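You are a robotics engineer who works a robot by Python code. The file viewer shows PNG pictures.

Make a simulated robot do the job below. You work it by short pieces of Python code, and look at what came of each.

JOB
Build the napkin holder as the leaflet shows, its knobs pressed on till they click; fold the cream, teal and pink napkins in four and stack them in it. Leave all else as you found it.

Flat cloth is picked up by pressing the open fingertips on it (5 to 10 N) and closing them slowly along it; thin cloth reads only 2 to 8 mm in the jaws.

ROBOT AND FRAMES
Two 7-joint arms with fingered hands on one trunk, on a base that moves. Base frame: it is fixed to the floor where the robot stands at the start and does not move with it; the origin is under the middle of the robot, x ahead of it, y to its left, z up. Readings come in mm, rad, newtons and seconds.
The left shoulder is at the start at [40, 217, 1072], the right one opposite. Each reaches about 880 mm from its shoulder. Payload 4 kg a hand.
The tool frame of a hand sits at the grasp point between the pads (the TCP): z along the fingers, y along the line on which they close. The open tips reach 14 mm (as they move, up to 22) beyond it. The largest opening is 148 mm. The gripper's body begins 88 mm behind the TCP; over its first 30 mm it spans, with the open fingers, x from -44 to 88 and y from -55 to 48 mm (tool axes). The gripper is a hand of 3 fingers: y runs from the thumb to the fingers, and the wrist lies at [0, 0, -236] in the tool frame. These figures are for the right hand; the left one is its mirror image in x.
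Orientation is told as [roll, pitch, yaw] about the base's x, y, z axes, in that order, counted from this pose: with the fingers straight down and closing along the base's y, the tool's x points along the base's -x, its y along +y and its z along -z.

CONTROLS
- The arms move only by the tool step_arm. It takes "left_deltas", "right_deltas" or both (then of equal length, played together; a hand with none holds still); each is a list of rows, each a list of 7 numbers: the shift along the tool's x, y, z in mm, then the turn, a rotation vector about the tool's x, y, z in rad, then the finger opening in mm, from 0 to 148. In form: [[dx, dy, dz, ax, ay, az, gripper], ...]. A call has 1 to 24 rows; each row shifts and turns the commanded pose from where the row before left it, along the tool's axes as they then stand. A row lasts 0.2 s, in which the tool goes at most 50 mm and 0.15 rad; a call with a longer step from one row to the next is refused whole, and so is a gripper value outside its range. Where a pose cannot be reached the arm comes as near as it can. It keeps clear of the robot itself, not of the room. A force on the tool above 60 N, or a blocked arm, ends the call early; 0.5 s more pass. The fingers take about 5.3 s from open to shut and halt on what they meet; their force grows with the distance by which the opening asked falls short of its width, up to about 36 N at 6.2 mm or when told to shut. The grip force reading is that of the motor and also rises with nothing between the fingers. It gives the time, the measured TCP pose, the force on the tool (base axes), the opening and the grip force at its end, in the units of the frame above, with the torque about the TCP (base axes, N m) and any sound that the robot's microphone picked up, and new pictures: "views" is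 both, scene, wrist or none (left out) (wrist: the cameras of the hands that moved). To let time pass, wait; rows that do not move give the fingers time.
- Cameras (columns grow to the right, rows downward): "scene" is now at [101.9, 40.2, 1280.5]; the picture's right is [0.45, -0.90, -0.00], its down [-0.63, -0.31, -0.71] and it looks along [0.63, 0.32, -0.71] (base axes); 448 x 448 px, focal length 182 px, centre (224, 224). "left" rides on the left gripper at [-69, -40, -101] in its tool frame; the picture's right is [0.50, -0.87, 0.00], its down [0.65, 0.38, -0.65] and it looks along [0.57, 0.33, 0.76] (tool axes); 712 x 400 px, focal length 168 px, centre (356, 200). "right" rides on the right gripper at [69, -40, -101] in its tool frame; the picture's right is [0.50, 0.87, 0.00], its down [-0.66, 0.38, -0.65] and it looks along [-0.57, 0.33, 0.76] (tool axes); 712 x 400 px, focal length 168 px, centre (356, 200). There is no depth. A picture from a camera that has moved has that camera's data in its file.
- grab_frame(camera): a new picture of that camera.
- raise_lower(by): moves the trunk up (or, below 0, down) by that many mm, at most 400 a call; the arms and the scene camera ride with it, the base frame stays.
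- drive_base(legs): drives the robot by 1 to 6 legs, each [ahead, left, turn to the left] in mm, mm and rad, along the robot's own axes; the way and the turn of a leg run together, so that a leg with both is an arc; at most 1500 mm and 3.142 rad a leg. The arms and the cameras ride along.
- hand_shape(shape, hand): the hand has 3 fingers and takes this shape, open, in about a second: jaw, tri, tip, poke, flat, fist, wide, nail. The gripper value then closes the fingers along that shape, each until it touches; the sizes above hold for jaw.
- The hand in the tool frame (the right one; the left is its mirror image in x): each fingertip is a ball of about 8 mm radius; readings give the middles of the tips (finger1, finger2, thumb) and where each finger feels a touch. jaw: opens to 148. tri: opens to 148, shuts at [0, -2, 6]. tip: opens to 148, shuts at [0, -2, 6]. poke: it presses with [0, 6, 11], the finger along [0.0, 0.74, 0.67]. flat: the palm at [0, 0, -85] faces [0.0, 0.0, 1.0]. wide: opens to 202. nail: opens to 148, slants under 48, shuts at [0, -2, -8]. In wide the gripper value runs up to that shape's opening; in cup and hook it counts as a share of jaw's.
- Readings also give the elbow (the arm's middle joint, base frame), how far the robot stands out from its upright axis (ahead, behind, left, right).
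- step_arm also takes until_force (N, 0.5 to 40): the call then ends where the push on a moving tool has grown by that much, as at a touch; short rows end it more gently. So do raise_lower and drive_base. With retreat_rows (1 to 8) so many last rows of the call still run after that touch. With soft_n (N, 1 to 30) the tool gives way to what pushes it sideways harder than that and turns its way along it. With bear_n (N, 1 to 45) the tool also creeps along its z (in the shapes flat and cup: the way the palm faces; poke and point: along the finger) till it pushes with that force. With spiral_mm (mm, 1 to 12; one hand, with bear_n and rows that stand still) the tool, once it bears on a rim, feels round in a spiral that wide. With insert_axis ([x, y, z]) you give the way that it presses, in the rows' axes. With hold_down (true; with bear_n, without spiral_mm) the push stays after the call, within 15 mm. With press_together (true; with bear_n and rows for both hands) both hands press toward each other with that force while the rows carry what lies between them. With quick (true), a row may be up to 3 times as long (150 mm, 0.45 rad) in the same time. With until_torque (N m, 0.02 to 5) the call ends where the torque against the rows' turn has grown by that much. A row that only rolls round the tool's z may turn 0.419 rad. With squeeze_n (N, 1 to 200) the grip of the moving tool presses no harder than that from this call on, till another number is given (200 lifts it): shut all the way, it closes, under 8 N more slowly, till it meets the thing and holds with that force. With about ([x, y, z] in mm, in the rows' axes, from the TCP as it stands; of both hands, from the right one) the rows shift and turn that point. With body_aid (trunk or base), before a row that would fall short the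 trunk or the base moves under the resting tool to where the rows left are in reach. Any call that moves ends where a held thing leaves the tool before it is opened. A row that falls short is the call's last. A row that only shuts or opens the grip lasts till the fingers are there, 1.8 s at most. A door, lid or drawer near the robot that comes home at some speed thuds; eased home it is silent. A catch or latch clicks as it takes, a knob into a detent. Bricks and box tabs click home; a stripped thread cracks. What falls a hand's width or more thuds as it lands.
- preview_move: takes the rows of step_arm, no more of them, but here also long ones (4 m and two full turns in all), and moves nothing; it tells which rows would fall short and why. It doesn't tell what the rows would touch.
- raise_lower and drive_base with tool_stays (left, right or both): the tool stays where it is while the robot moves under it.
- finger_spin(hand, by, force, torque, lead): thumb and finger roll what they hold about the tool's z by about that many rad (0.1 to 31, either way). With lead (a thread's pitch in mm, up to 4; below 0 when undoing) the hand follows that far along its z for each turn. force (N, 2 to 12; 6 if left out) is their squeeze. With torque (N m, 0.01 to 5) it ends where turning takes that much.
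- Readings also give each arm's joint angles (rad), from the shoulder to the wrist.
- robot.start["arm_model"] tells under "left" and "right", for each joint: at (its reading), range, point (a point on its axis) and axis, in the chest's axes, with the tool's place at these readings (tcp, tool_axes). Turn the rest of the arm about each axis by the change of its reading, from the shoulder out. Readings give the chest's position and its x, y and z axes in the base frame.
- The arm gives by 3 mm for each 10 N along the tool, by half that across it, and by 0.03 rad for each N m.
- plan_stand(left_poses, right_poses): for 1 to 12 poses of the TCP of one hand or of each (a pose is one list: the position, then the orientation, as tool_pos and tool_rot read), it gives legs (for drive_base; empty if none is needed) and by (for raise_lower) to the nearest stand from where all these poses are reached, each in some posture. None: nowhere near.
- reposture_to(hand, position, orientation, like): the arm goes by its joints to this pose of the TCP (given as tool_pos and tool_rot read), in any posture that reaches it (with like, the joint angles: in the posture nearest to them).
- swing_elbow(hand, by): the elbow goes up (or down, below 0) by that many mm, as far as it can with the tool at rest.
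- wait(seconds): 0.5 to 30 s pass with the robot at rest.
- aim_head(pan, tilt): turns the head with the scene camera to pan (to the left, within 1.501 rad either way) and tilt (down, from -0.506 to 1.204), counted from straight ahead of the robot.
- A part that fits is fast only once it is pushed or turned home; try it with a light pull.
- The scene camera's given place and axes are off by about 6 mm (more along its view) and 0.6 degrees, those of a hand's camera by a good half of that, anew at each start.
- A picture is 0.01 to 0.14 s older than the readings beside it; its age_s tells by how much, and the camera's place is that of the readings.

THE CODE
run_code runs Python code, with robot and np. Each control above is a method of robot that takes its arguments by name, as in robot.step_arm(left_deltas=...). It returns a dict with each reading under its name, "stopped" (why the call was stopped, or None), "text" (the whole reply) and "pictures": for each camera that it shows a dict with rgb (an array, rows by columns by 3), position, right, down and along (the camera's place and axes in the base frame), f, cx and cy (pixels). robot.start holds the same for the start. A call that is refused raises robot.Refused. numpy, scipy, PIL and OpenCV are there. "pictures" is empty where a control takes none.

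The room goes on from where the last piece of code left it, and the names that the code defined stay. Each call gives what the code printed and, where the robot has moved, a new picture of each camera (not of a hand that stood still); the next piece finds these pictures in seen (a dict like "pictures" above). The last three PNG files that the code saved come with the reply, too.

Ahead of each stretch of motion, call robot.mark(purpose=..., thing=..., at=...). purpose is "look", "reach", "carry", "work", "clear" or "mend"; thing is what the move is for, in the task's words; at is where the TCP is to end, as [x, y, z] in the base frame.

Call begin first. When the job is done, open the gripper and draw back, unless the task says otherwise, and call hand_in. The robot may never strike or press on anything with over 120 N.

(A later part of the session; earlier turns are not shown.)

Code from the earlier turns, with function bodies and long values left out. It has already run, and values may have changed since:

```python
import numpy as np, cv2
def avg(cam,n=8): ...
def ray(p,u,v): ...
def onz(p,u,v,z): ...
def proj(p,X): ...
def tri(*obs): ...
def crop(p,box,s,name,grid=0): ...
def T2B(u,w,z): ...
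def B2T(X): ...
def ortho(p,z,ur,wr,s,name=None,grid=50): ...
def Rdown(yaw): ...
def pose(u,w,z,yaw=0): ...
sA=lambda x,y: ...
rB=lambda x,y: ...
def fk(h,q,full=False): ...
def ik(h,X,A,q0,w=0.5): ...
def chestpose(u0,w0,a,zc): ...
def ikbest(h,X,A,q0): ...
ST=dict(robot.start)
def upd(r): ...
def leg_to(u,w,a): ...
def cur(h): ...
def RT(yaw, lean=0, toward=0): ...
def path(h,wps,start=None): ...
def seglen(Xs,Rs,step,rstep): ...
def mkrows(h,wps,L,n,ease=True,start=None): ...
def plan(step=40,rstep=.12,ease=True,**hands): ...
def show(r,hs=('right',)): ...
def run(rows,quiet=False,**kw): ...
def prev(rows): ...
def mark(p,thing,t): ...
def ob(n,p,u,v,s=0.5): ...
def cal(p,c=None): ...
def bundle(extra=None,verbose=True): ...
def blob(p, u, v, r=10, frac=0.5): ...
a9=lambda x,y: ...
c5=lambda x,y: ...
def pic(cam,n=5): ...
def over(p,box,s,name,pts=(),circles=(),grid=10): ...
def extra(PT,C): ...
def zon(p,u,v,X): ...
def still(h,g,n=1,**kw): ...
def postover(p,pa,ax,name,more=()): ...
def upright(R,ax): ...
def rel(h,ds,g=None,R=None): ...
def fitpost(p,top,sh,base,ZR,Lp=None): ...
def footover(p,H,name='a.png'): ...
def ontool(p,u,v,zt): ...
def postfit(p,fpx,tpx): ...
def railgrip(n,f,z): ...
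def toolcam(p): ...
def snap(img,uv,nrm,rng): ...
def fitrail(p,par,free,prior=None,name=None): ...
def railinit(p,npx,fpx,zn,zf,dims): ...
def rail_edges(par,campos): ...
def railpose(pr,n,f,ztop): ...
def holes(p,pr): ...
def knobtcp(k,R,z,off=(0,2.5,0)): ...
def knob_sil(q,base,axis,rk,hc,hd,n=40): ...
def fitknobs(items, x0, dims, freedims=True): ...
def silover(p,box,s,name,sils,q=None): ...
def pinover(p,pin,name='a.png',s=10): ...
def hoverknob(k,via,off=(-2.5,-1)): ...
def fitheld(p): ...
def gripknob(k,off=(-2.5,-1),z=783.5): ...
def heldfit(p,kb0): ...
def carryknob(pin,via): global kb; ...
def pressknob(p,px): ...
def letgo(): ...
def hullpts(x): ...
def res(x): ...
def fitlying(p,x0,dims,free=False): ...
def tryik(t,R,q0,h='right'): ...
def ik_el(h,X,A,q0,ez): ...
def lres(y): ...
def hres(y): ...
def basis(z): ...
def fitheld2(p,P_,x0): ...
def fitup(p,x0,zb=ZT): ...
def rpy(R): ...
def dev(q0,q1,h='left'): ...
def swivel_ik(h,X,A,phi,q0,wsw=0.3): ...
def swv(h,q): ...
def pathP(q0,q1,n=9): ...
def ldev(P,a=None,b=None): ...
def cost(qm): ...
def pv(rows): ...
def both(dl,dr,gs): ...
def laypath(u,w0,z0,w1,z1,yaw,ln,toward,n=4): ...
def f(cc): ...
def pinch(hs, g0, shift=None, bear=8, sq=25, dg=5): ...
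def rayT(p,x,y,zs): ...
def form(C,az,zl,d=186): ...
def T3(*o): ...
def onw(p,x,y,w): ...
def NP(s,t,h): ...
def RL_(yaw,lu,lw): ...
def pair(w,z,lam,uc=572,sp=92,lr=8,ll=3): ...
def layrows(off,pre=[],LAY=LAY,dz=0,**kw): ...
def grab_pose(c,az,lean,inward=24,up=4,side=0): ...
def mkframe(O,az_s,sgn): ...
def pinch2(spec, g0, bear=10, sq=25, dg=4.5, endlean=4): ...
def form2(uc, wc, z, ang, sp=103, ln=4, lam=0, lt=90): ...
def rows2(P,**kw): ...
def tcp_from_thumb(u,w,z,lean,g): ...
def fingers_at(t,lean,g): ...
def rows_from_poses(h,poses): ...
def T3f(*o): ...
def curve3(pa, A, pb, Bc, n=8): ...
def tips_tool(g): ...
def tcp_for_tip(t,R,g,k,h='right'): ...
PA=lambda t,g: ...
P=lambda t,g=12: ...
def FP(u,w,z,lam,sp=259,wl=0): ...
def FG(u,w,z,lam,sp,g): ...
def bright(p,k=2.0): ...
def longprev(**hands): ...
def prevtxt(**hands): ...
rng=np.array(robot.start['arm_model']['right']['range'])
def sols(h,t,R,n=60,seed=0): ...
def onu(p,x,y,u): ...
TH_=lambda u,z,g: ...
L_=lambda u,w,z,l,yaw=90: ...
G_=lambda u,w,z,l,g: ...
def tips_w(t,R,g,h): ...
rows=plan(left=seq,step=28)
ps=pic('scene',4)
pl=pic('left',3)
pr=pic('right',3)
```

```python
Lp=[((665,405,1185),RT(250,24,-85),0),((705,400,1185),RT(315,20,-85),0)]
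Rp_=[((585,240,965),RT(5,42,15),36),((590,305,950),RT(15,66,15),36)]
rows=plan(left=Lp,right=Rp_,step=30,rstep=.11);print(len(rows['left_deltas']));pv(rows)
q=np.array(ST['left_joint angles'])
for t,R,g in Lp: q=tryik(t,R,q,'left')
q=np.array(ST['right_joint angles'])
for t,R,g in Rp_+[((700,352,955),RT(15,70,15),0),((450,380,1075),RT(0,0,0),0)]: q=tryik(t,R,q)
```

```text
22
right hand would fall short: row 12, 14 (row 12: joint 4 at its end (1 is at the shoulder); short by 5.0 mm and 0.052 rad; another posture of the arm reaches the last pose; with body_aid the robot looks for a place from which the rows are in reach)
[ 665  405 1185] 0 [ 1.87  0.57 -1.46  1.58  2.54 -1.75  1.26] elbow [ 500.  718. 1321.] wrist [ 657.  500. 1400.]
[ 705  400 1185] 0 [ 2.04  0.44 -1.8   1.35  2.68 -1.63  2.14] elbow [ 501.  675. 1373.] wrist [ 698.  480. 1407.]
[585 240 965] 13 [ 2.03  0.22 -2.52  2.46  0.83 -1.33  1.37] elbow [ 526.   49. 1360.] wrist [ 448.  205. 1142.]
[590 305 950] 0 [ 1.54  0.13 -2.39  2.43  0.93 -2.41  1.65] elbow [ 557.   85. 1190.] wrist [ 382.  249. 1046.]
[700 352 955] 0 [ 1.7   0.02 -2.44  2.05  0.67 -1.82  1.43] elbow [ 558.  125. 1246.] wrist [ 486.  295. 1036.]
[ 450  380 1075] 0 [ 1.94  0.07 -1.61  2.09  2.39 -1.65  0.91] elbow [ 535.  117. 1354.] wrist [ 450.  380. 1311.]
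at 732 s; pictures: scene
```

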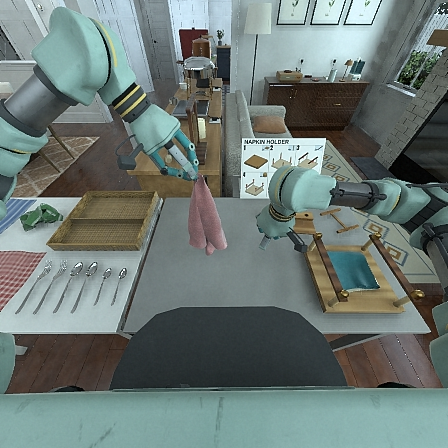

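```python
import time
print(cur('left'),cur('right'))
```

```text
(array([ 414.6,  626.3, 1184.4]), array([[ 0.9 ,  0.36,  0.24],
       [ 0.43, -0.78, -0.44],
       [ 0.02,  0.5 , -0.87]])) (array([471.7, 422.6, 979.9]), array([[-0.89, -0.4 ,  0.23],
       [-0.39,  0.92,  0.1 ],
       [-0.25, -0.  , -0.97]]))
at 732 s; pictures: none, as the robot has not moved
```

```python
ps=pic('scene');pr=pic('right');pl=pic('left')
crop(ps,(0,0,448,448),2,'s.png',50);crop(pr,(0,0,712,400),2,'r.png',50);crop(pl,(0,0,712,400),2,'l.png',50)
print(B2T(cur('left')[0]),B2T(cur('right')[0]),ST['left_finger_gap'],ST['left_grip_force'] if 'left_grip_force' in ST else [k for k in ST if 'left' in k])
print(ST['robot x, y, heading'],B2T(ps['position']))
```

```text
[ 629.23  410.13 1184.4 ] [600.74 200.51 979.9 ] 10.9 ['left_tool_pos', 'left_tool_rot', 'left_contact_force', 'left_moment', 'left_finger_gap', 'left_finger_force', 'left_shape', 'left_fingertips', 'left_joint angles', 'left_elbow', 'trunk travel left (down, up)', 'left_mean force', "left joints allow a turn about the tool's z of", 'stopped in row 2 (left hand)', 'stopped in row 3 (left hand)', 'left_touch', 'left hand out of reach, approached as far as the arm can']
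[10.9, 362.7, 0.407] [ 259.89  330.14 1425.4 ]
at 732 s; pictures: s.png, r.png, l.png
```

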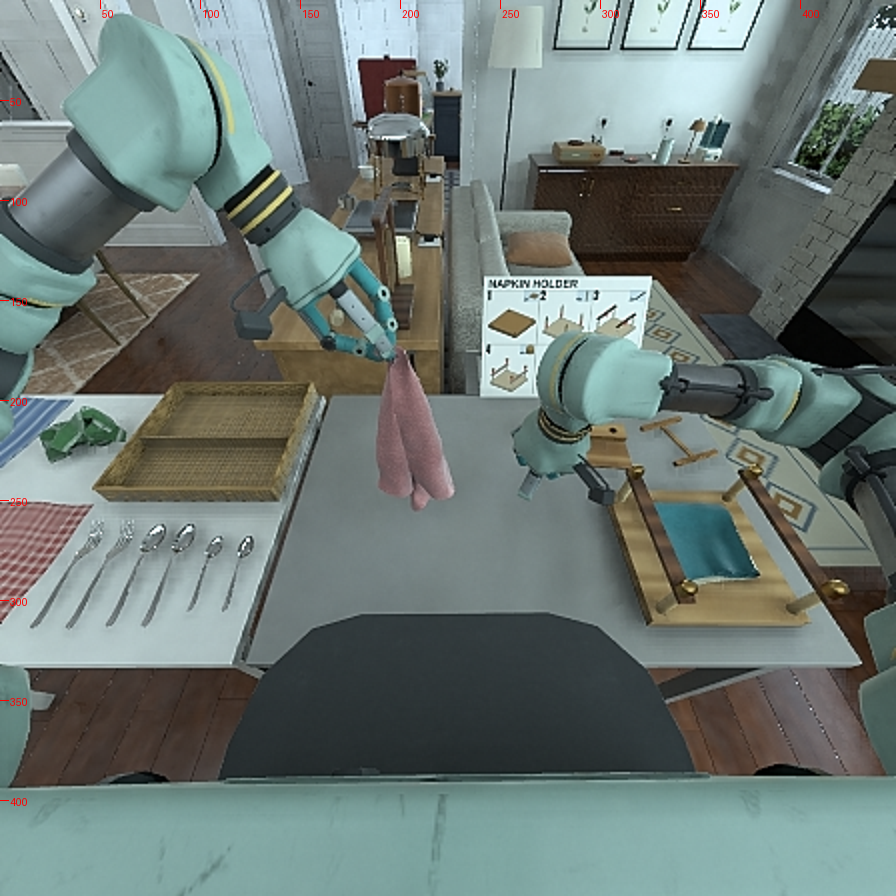

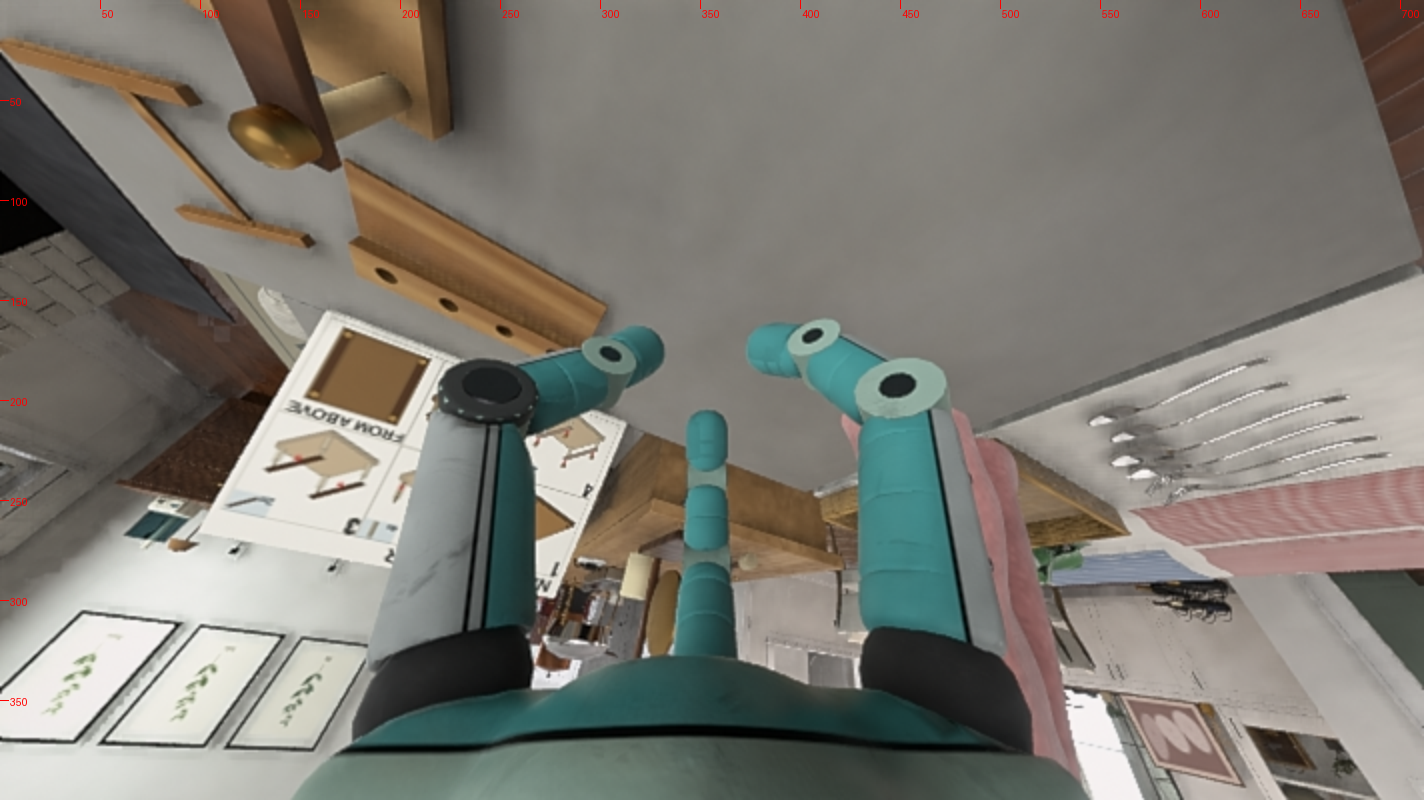

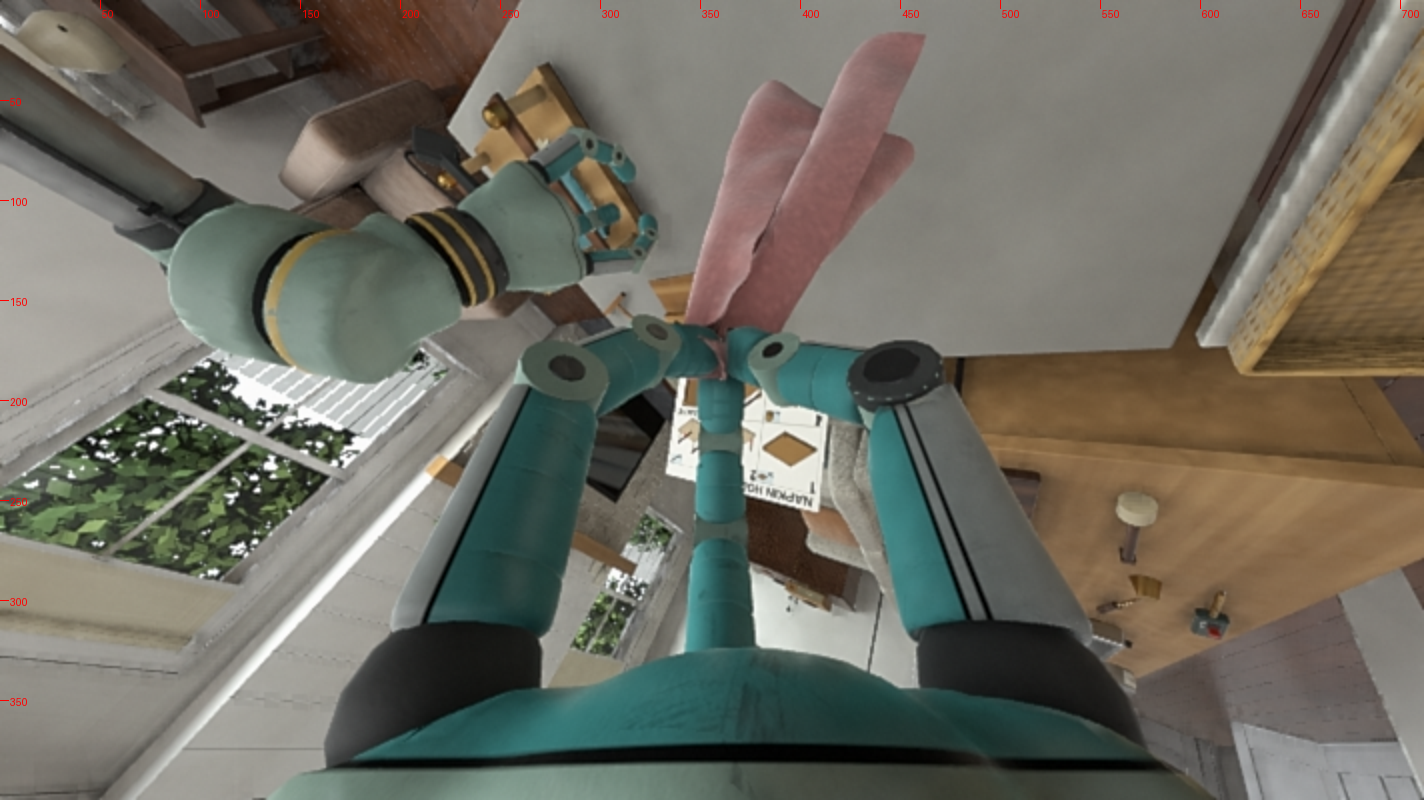

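```python
ps=pic('scene',10);pl=pic('left',10)
crop(bright(ps,1.3),(170,160,250,270),9,'s.png',10);crop(bright(pl,1.3),(320,0,490,200),5,'l.png',20)
print(ST['left_finger_force'],ST['left_joint angles'],ST['right_joint angles'],rng)
```

```text
11.1 [1.637, 0.641, -1.096, 1.787, 2.491, -1.881, 0.298] [1.41, 0.62, -1.412, 2.196, 1.953, -2.094, 0.668] [[-1.15  2.97]
 [-0.4   2.57]
 [-2.57  2.57]
 [ 0.03  2.51]
 [-2.86  2.86]
 [-2.86  2.86]
 [-3.    3.  ]]
at 732 s; pictures: s.png, l.png
```

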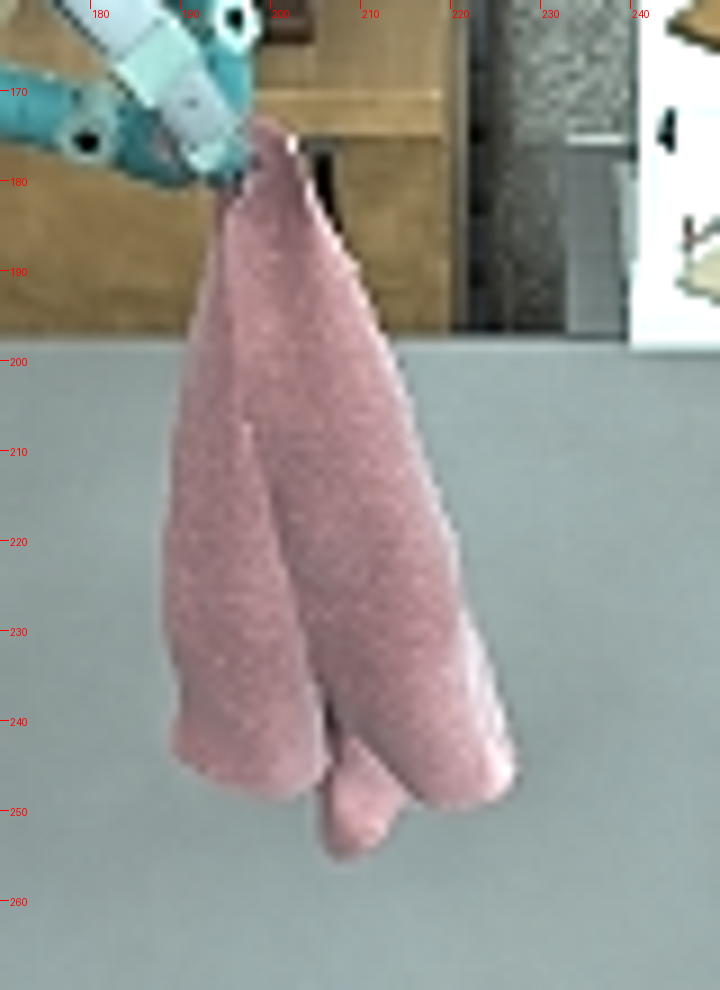

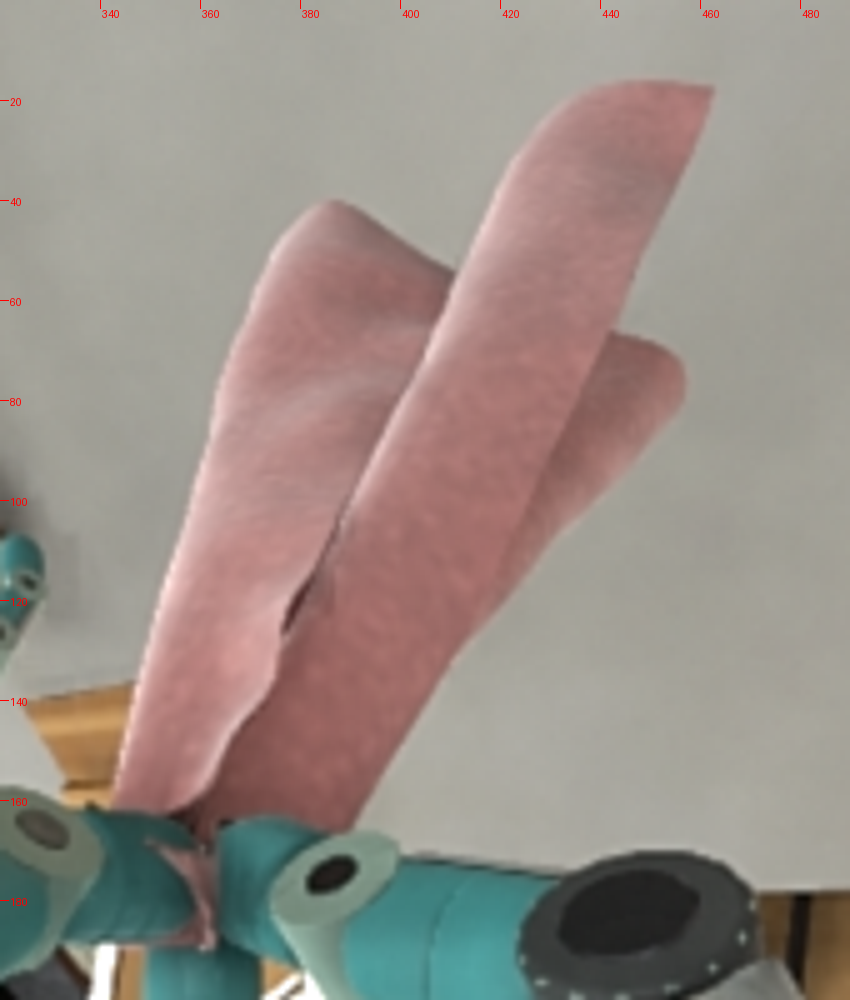

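```python
for yl,ln,tw in [(315,15,-20),(315,20,0),(315,10,-60),(325,15,-20)]:
    rows=plan(left=[((665,410,1185),RT(250,18,-45),0),((715,400,1185),RT(yl,ln,tw),0)],right=[((605,250,975),RT(8,28,50),36),((635,325,965),RT(15,62,18),36)],step=30,rstep=.1)
    print(yl,ln,tw,len(rows['left_deltas']))
    print(prevtxt(left=[((665,410,1185),RT(250,18,-45),0),((715,400,1185),RT(yl,ln,tw),0)],right=[((605,250,975),RT(8,28,50),36),((635,325,965),RT(15,62,18),36)]))
ql=np.array(ST['left_joint angles']);qr=np.array(ST['right_joint angles'])
q=ql
for t,R in [((665,410,1185),RT(250,18,-45)),((715,400,1185),RT(315,15,-20)),((715,380,1075),RT(325,10,0))]: q=tryik(t,R,q,'left')
q=qr
for t,R in [((605,250,975),RT(8,28,50)),((635,325,965),RT(15,62,18)),((713,358,945),RT(15,70,15)),((560,350,990),RT(10,35,10)),((465,350,1075),RT(5,0,0))]: q=tryik(t,R,q,'right')
```

```text
315 15 -20 24
every row is in reach
315 20 0 24
every row is in reach
315 10 -60 24
every row is in reach
325 15 -20 25
every row is in reach
[ 665  410 1185] 0 [ 1.95  0.54 -1.51  1.73  2.36 -1.79  1.43] elbow [ 497.  707. 1345.] wrist [ 613.  461. 1409.]
[ 715  400 1185] 0 [ 2.11  0.37 -1.82  1.49  2.4  -1.65  2.35] elbow [ 498.  649. 1397.] wrist [ 658.  421. 1413.]
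[ 715  380 1075] 0 [ 1.97  0.27 -1.94  1.49  2.27 -1.53  2.56] elbow [ 528.  614. 1353.] wrist [ 674.  380. 1307.]
[605 250 975] 0 [ 1.13  0.68 -1.15  2.22  1.66 -1.76  0.25] elbow [ 471.  -96. 1105.] wrist [ 534.  165. 1183.]
[635 325 965] 0 [ 0.92  0.42 -1.45  2.32  0.59 -1.97  0.41] elbow [ 470.  -10. 1016.] wrist [ 437.  261. 1076.]
[713 358 945] 0 [ 1.    0.33 -1.57  1.98  0.3  -1.68  0.4 ] elbow [ 492.   21. 1031.] wrist [ 499.  301. 1026.]
[560 350 990] 0 [ 1.71  0.13 -1.86  2.33  1.56 -1.92  1.14] elbow [ 556.   92. 1264.] wrist [ 427.  327. 1183.]
[ 465  350 1075] 0 [ 1.85  0.16 -1.54  2.13  2.41 -1.81  0.87] elbow [ 544.   82. 1323.] wrist [ 465.  350. 1311.]
at 732 s; pictures: scene
```

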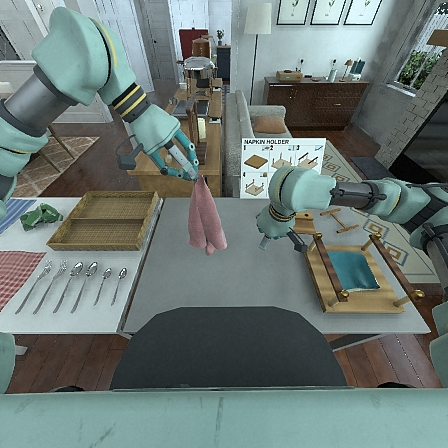

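```python
L=[((665,410,1200),RT(250,18,-45),0),((715,400,1220),RT(315,15,-20),0)]
R=[((605,245,990),RT(8,28,50),36),((622,315,1005),RT(15,60,20),36)]
print(prevtxt(left=L,right=R))
mark('reach','second corner of the pink napkin',(622,315,1005))
r=run(plan(left=L,right=R,step=30,rstep=.105))
print(B2T(np.array(ST['right_elbow'])),ST['right_joint angles'],ST['left_finger_gap'],ST['left_finger_force'])
ps=pic('scene',10);pl=pic('left',10);pr=pic('right',10)
crop(bright(ps,1.2),(130,90,330,290),5,'s.png',20);crop(bright(pl,1.2),(156,0,556,400),3,'l.png',20);crop(bright(pr,1.2),(156,0,556,400),3,'r.png',20)
```

```text
every row is in reach
left T [ 714.94  399.2  1220.6 ] rpy [  6.7  -13.52 -45.52] F [-0.96 -1.22  0.4 ] M [0.21, -0.04, 0.06] gap 10.9 gf 11.2 q [2.18, 0.344, -1.826, 1.426, 2.489, -1.71, 2.344]
right T [ 621.23  314.33 1004.2 ] rpy [  8.48 -59.7   10.29] F [ 0.25 -1.2   0.2 ] M [0.07, 0.11, 0.19] gap 36.5 gf 0.0 q [0.963, 0.436, -1.342, 2.456, 0.829, -2.129, 0.466]
t 736.6 stopped None ["left joints allow a turn about the tool's z of: [6.109, -1.047]", "right joints allow a turn about the tool's z of: [2.094, -4.712]"]
[ 477.38  -14.81 1032.  ] [0.963, 0.436, -1.342, 2.456, 0.829, -2.129, 0.466] 10.9 11.2
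at 737 s; pictures: scene, right, left, s.png, l.png, r.png
```

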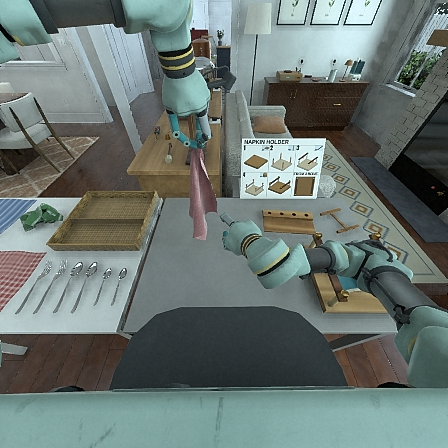

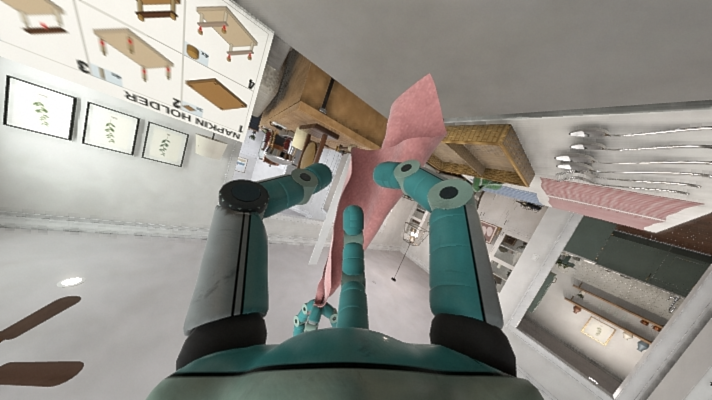

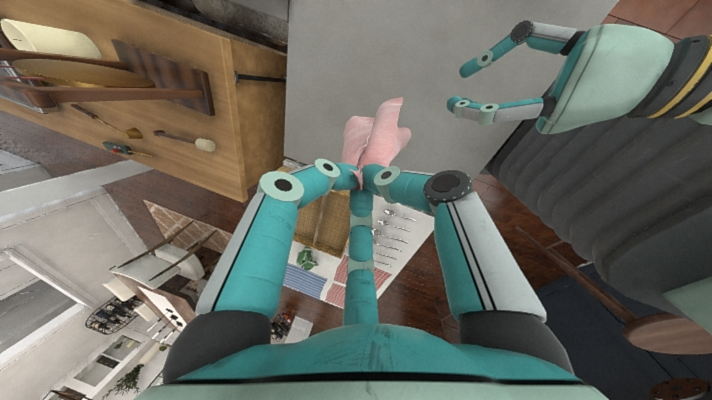

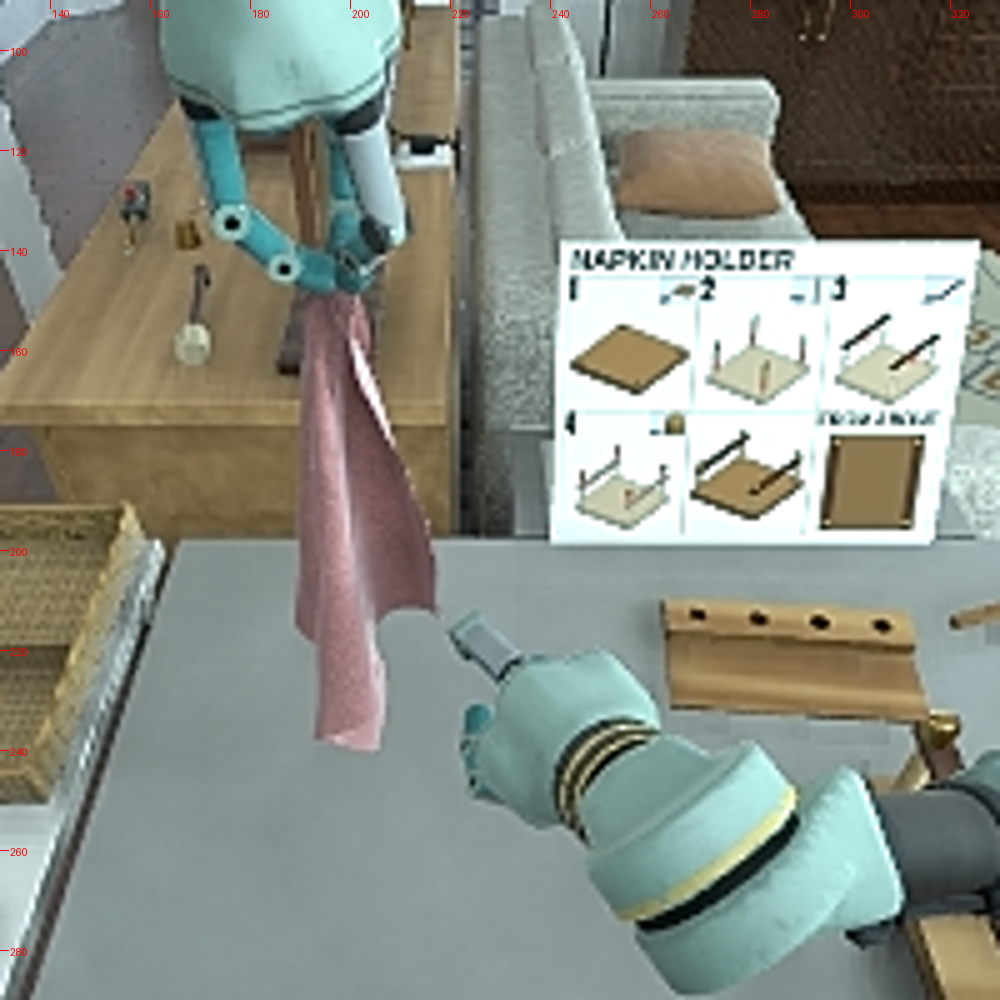

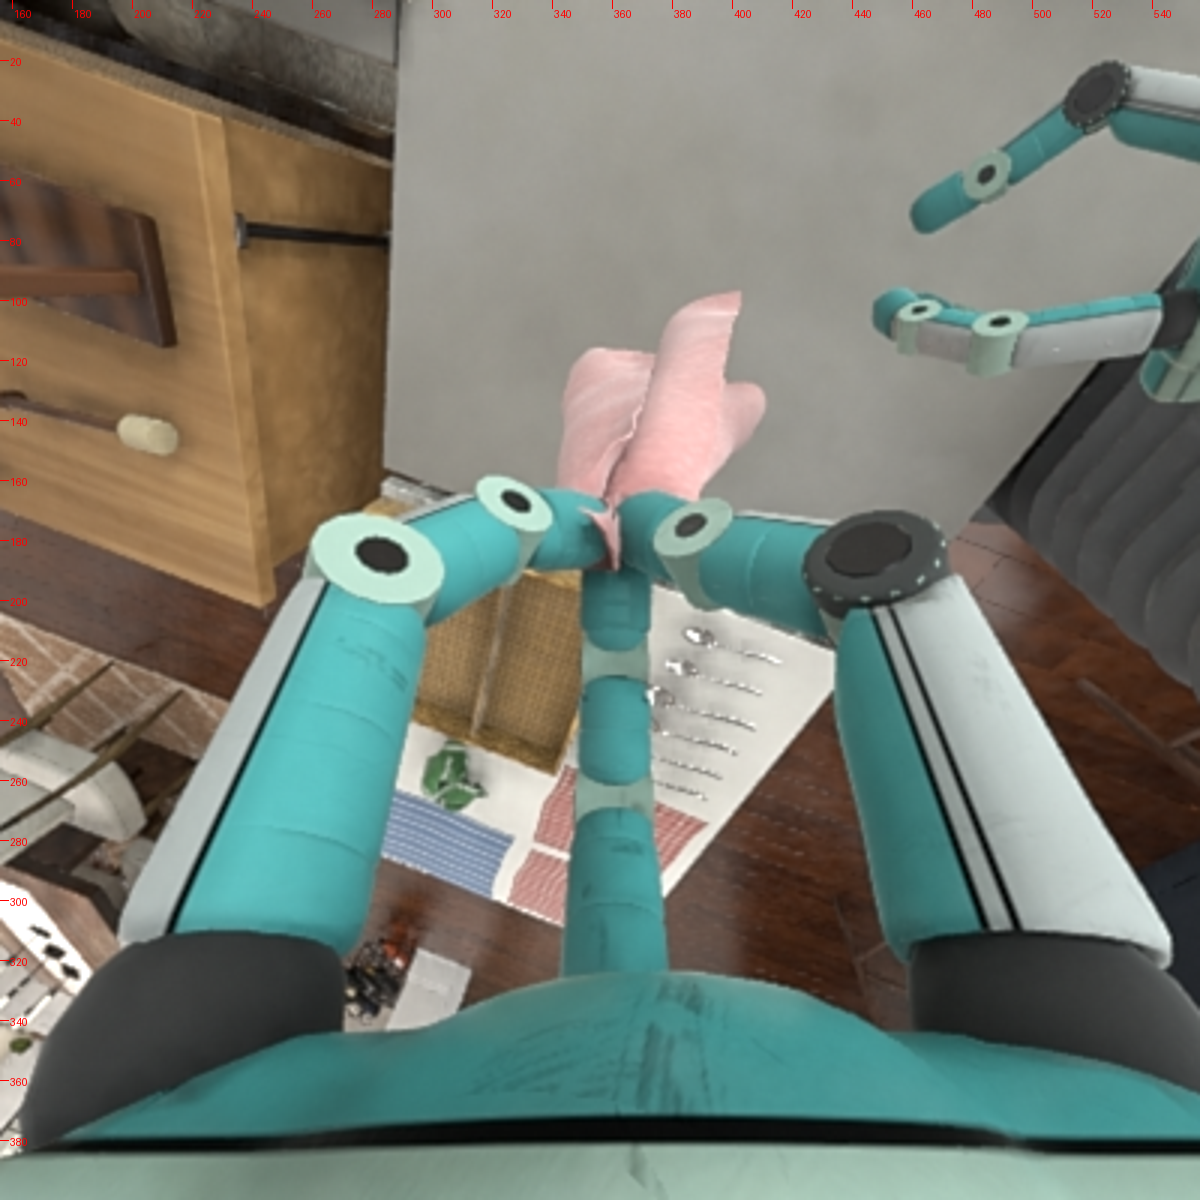

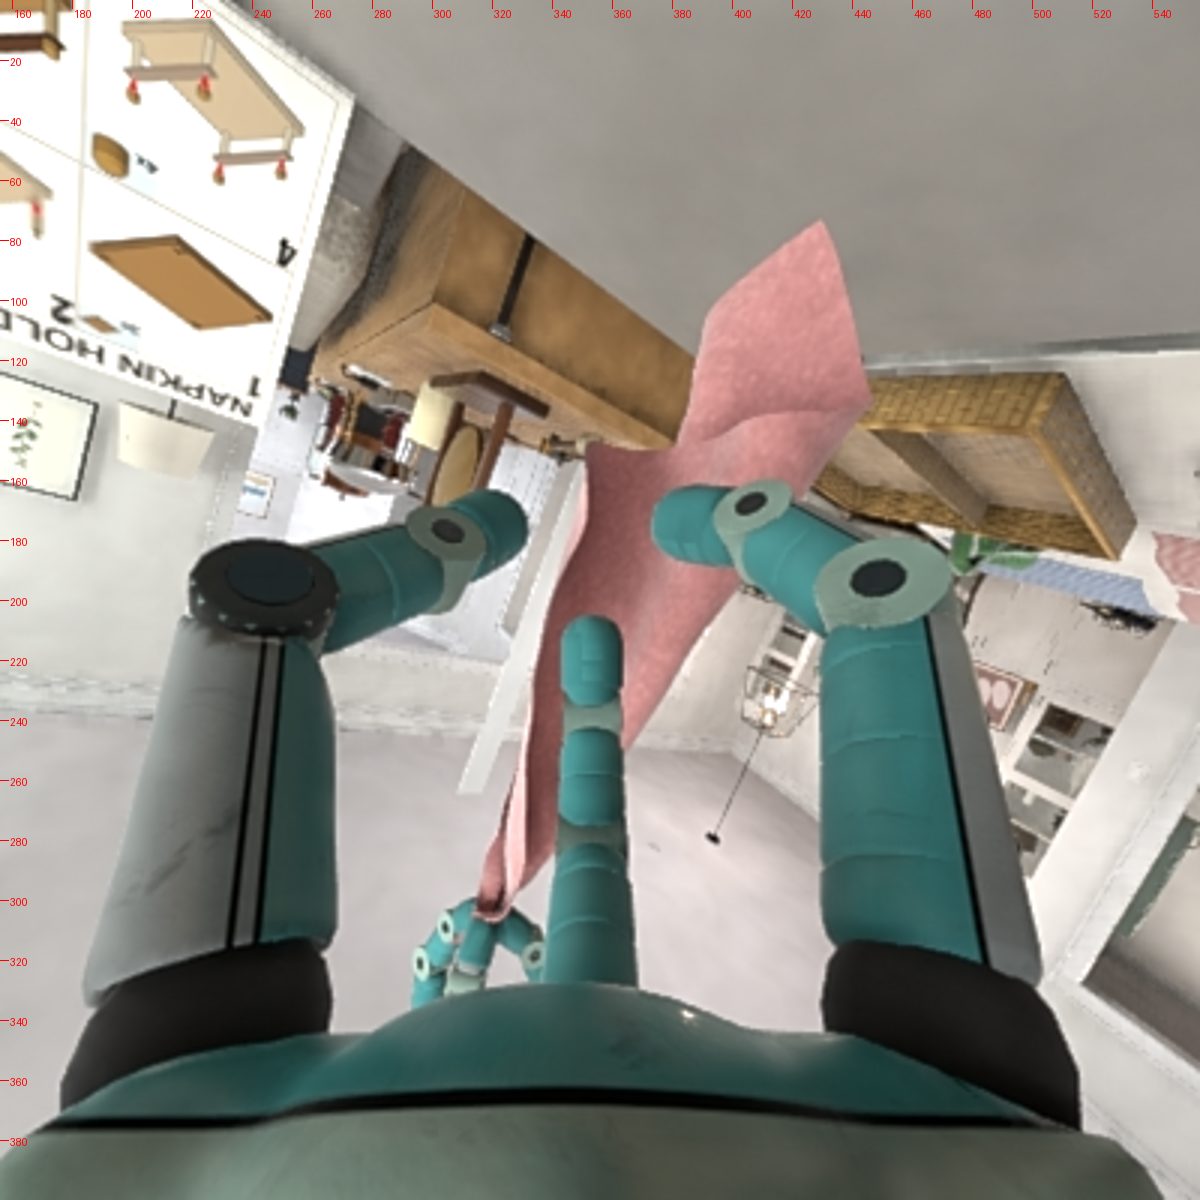

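```python
print(T3f((ps,217.4,212.4),(pl,403,96.7),(pr,351.5,148.5)))
print(T3f((pl,403,96.7),(pr,351.5,148.5)),T3f((ps,217.4,212.4),(pr,351.5,148.5)))
print('bottom edge');curve3(pl,[(403,96.7),(394,98),(385,101),(379,106)],pr,[(351.5,148.5),(360,149.5),(370,149.5),(382,148.5)],5)
curve3(ps,[(217.4,212.4),(213,211.5),(209,212),(206,213.5)],pr,[(351.5,148.5),(360,149.5),(370,149.5),(382,148.5)],5)
print('vertical edge');curve3(ps,[(217.4,212.4),(216.8,200),(214,188),(210,177),(206,168),(203,158)],pr,[(351.5,148.5),(351,165),(350,180),(343,193),(338,210),(333,240),(330,270),(330,290)],8)
print('bottom corner',T3f((ps,205.5,240),(pr,430,73)))
crop(bright(pr,1.3),(300,120,420,320),6,'r.png',10);crop(bright(pl,1.0),(335,85,425,185),10,'l.png',10)
```

```text
(array([710.4, 349.8, 968.5]), [9.2, 6.5, 5.7])
(array([705.2, 345.9, 963.6]), [0.1, 0.1]) (array([727.3, 356.6, 961.2]), [1.4, 1.4])
bottom edge
   [705.2 345.9 963.6] [0.1, 0.1]
   [715.3 350.9 962.2] [0.6, 0.6]
   [725.3 356.4 960.7] [0.5, 0.5]
   [734.7 362.9 959.1] [0.1, 0.1]
   [741.5 372.4 956.4] [0.0, 0.0]
   [727.3 356.6 961.2] [1.4, 1.4]
   [735.  366.4 958.1] [0.0, 0.0]
   [739.  377.5 954.8] [0.0, 0.0]
   [740.9 388.5 950.6] [0.0, 0.0]
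   [738.6 398.5 946. ] [0.1, 0.1]
vertical edge
   [705.6 354.5 984.1] [0.0, 0.0]
   [ 699.4  354.3 1027.1] [0.1, 0.1]
   [ 688.4  355.9 1069.7] [0.0, 0.0]
   [ 671.6  359.1 1112.1] [0.0, 0.0]
   [ 670.3  366.6 1137.4] [1.6, 1.6]
   [ 682.5  375.7 1151.7] [3.2, 3.2]
   [ 695.9  384.9 1165. ] [4.9, 4.9]
   [ 709.2  393.  1178.3] [7.5, 7.5]
bottom corner (array([694.5, 406.8, 838.5]), [1.5, 1.5])
at 737 s; pictures: r.png, l.png
```

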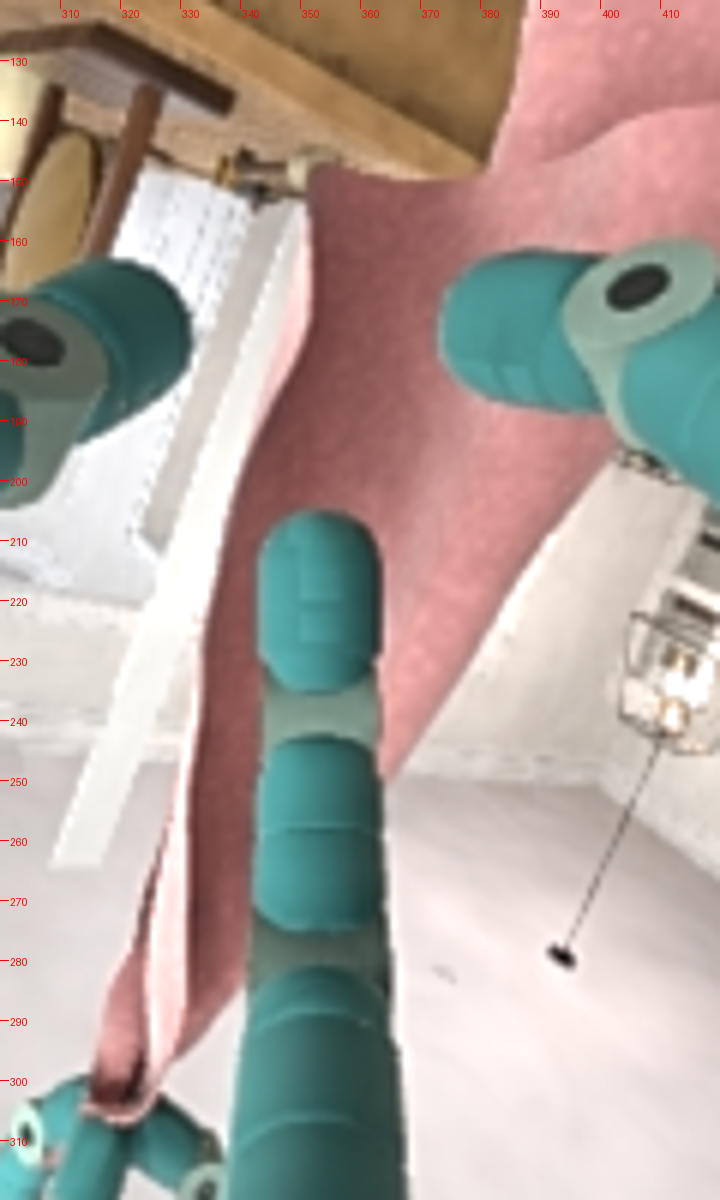

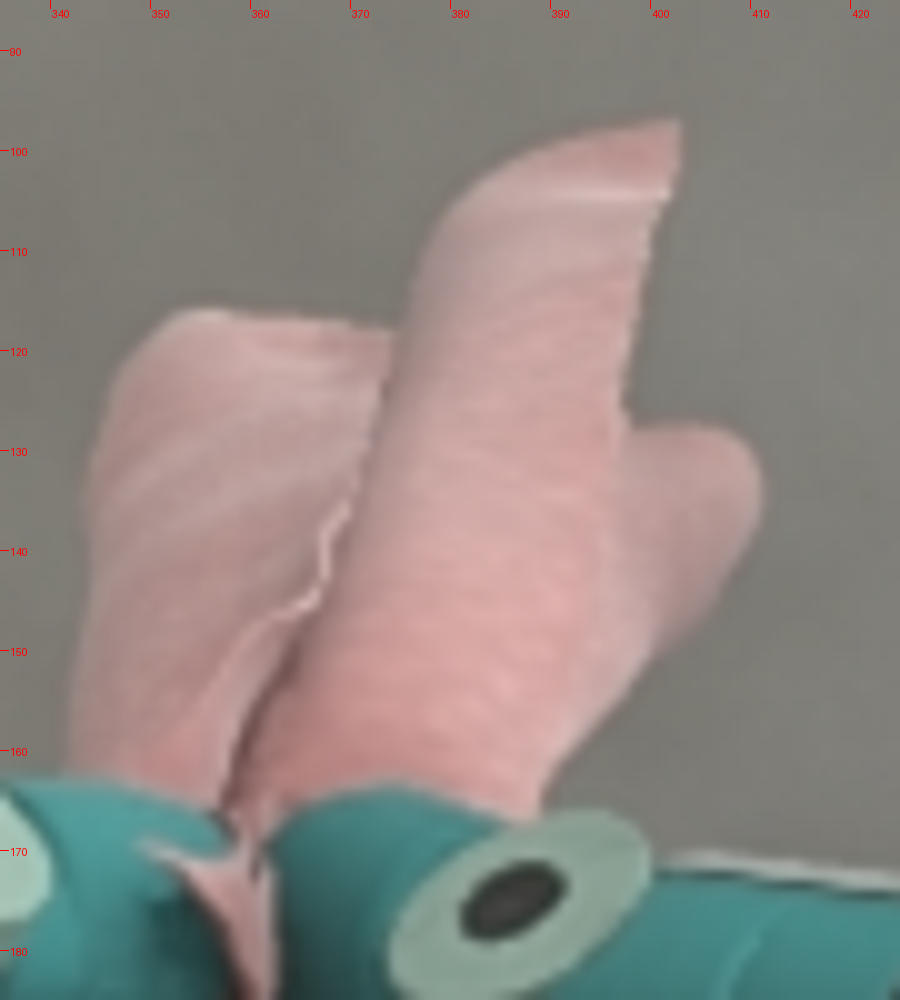

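```python
Rg=RT(25,75,25)
R=[((655,329,992),RT(21,70,23),36),((683,342,987),Rg,36)]
print(prevtxt(right=R+[((717,358,985),Rg,36)]))
mark('reach','second corner of the pink napkin',(717,358,985))
r=run(plan(right=R,step=20,rstep=.08))
print(B2T(np.array(ST['right_elbow'])))
ps=pic('scene',10);pl=pic('left',10);pr=pic('right',10)
crop(bright(ps,1.2),(170,170,260,260),10,'s.png',10);crop(bright(pl,1.0),(335,50,485,185),7,'l.png',10);crop(bright(pr,1.2),(270,100,450,320),5,'r.png',10)
```

```text
every row is in reach
right T [683.74 342.2  987.4 ] rpy [ -1.09 -75.    25.87] F [ 0.22 -0.75  1.2 ] M [-0.12, 0.18, 0.16] gap 36.5 gf 0.1 q [1.007, 0.49, -1.552, 2.194, 0.192, -1.52, 0.265]
t 738.5 stopped None ["right joints allow a turn about the tool's z of: [2.793, -4.363]"]
[ 475.22  -32.4  1043.  ]
at 739 s; pictures: scene, right, s.png, l.png, r.png
```

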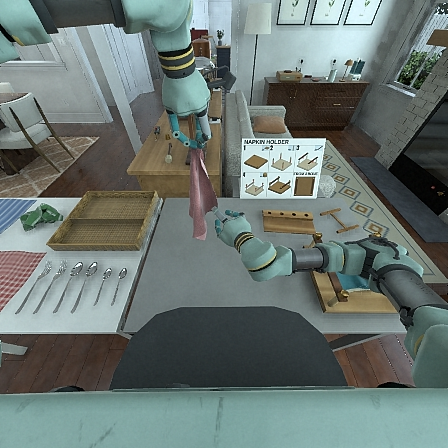

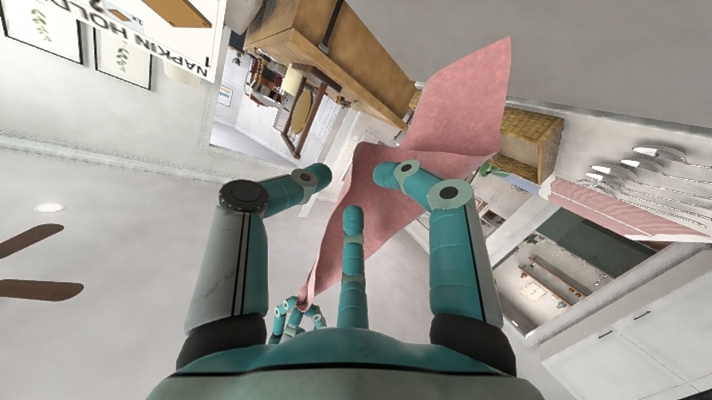

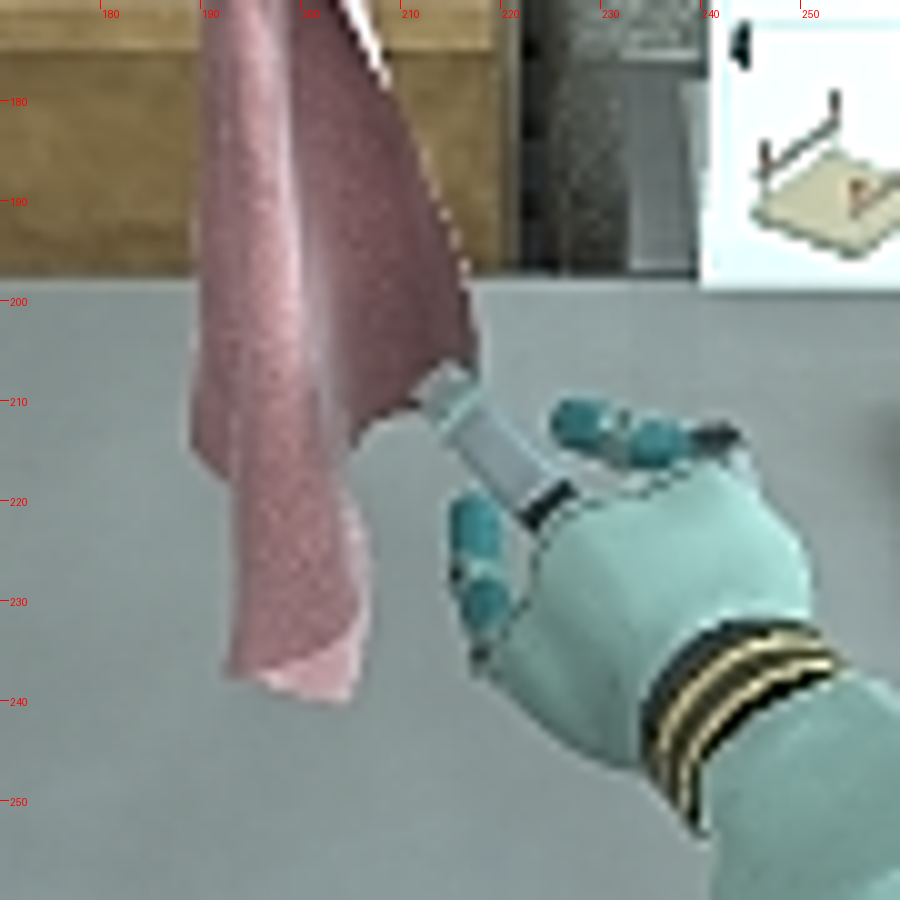

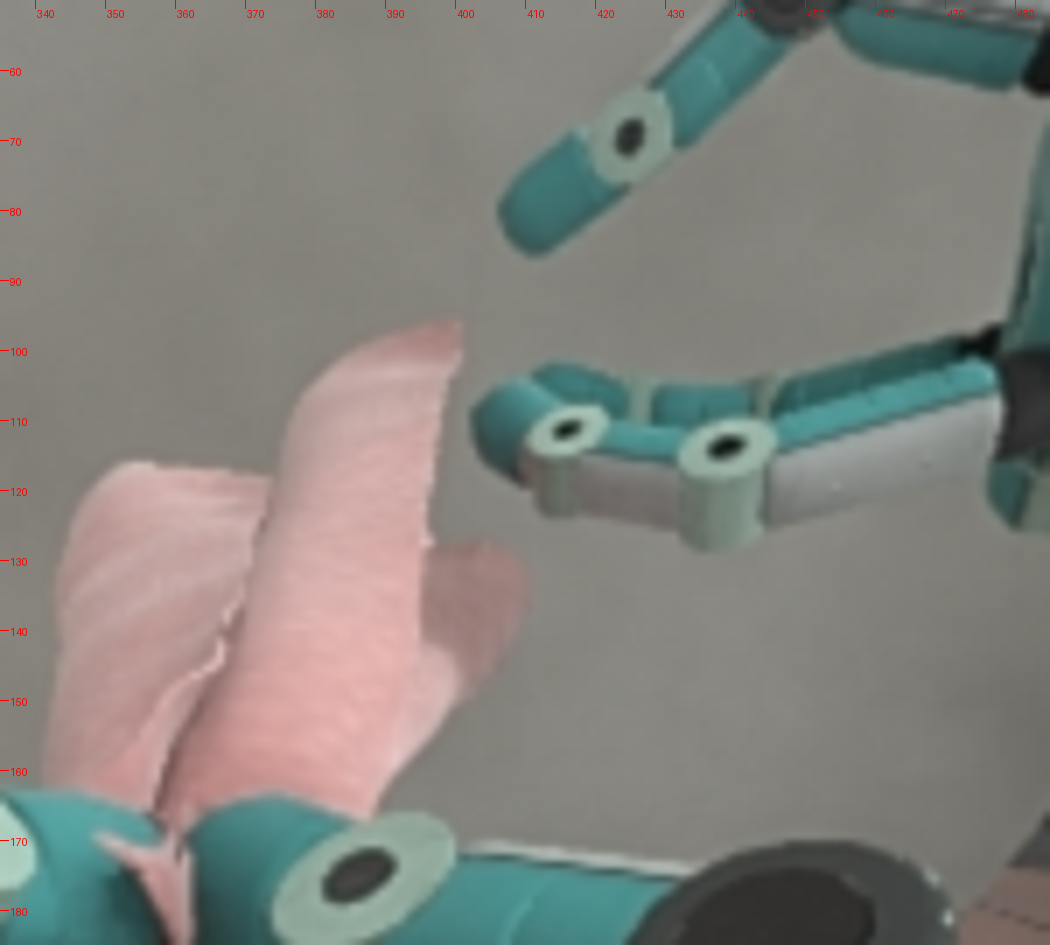

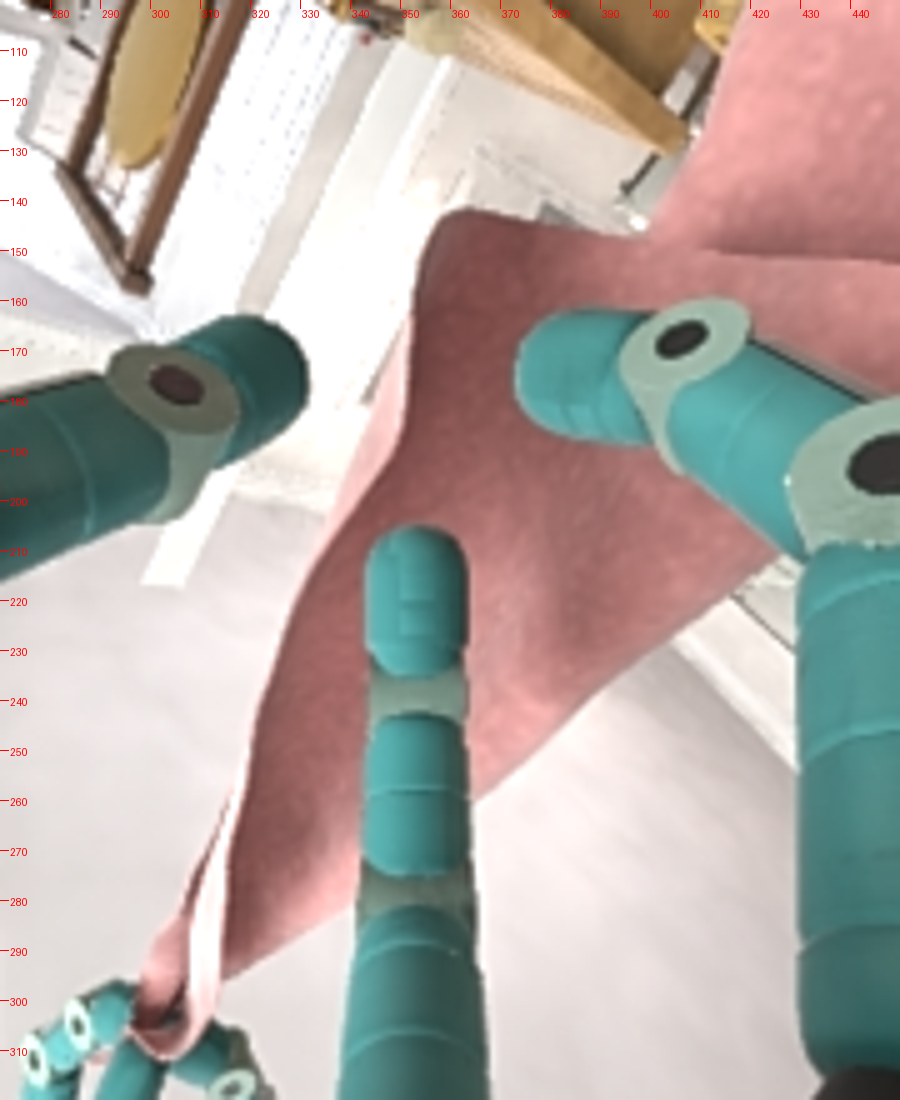

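```python
print(T3f((pl,400.8,96),(pr,358,142.5)))
print('vertical edge');curve3(pl,[(400.8,96),(400.8,101),(398.5,106),(397.3,115),(396,128),(394.8,140)],pr,[(358,142.5),(354,152),(352.5,165),(351,184),(346,193),(335,205),(327,222),(320,245),(317,262),(314,290)],8)
print('bottom edge');curve3(pl,[(400.8,96),(394,96.8),(385,100),(378,106)],pr,[(358,142.5),(365,142),(380,144.5),(398,147),(410,150),(450,152)],6)
print(tips_w(B2T(cur('right')[0]),cur('right')[1],36,'right').round(1))
print([B2T(np.array(x)).round(1) for x in ST['right_fingertips']] if isinstance(ST['right_fingertips'],list) else ST['right_fingertips'])
```

```text
(array([709.9, 344.9, 955.4]), [1.3, 1.3])
vertical edge
   [709.2 345.7 967.5] [0.1, 0.1]
   [706.4 354.2 987.5] [0.0, 0.0]
   [ 707.   358.7 1061.5] [0.1, 0.1]
   [ 705.4  364.2 1083. ] [0.0, 0.0]
   [ 703.7  369.1 1100.1] [0.1, 0.1]
   [ 702.3  373.7 1113.7] [0.1, 0.1]
   [ 700.7  377.9 1127.5] [0.1, 0.1]
   [ 699.6  381.8 1138.5] [0.1, 0.1]
bottom edge
   [709.2 345.9 953.8] [0.1, 0.1]
   [717.5 349.3 955.8] [0.1, 0.1]
   [725.  354.  956.6] [0.2, 0.2]
   [732.3 359.2 957.2] [0.4, 0.4]
   [738.1 365.5 957.1] [0.1, 0.1]
   [743.3 372.9 955.8] [0.1, 0.1]
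[[ 678.3  353.9  964. ]
 [ 688.8  359.  1007.6]
 [ 699.9  321.   986. ]]
[array([26.8,  2.8,  5.3]), array([-14. ,  20.7,   6.3]), array([-10.2, -23.7,   6.1])]
at 739 s; pictures: none, as the robot has not moved
```

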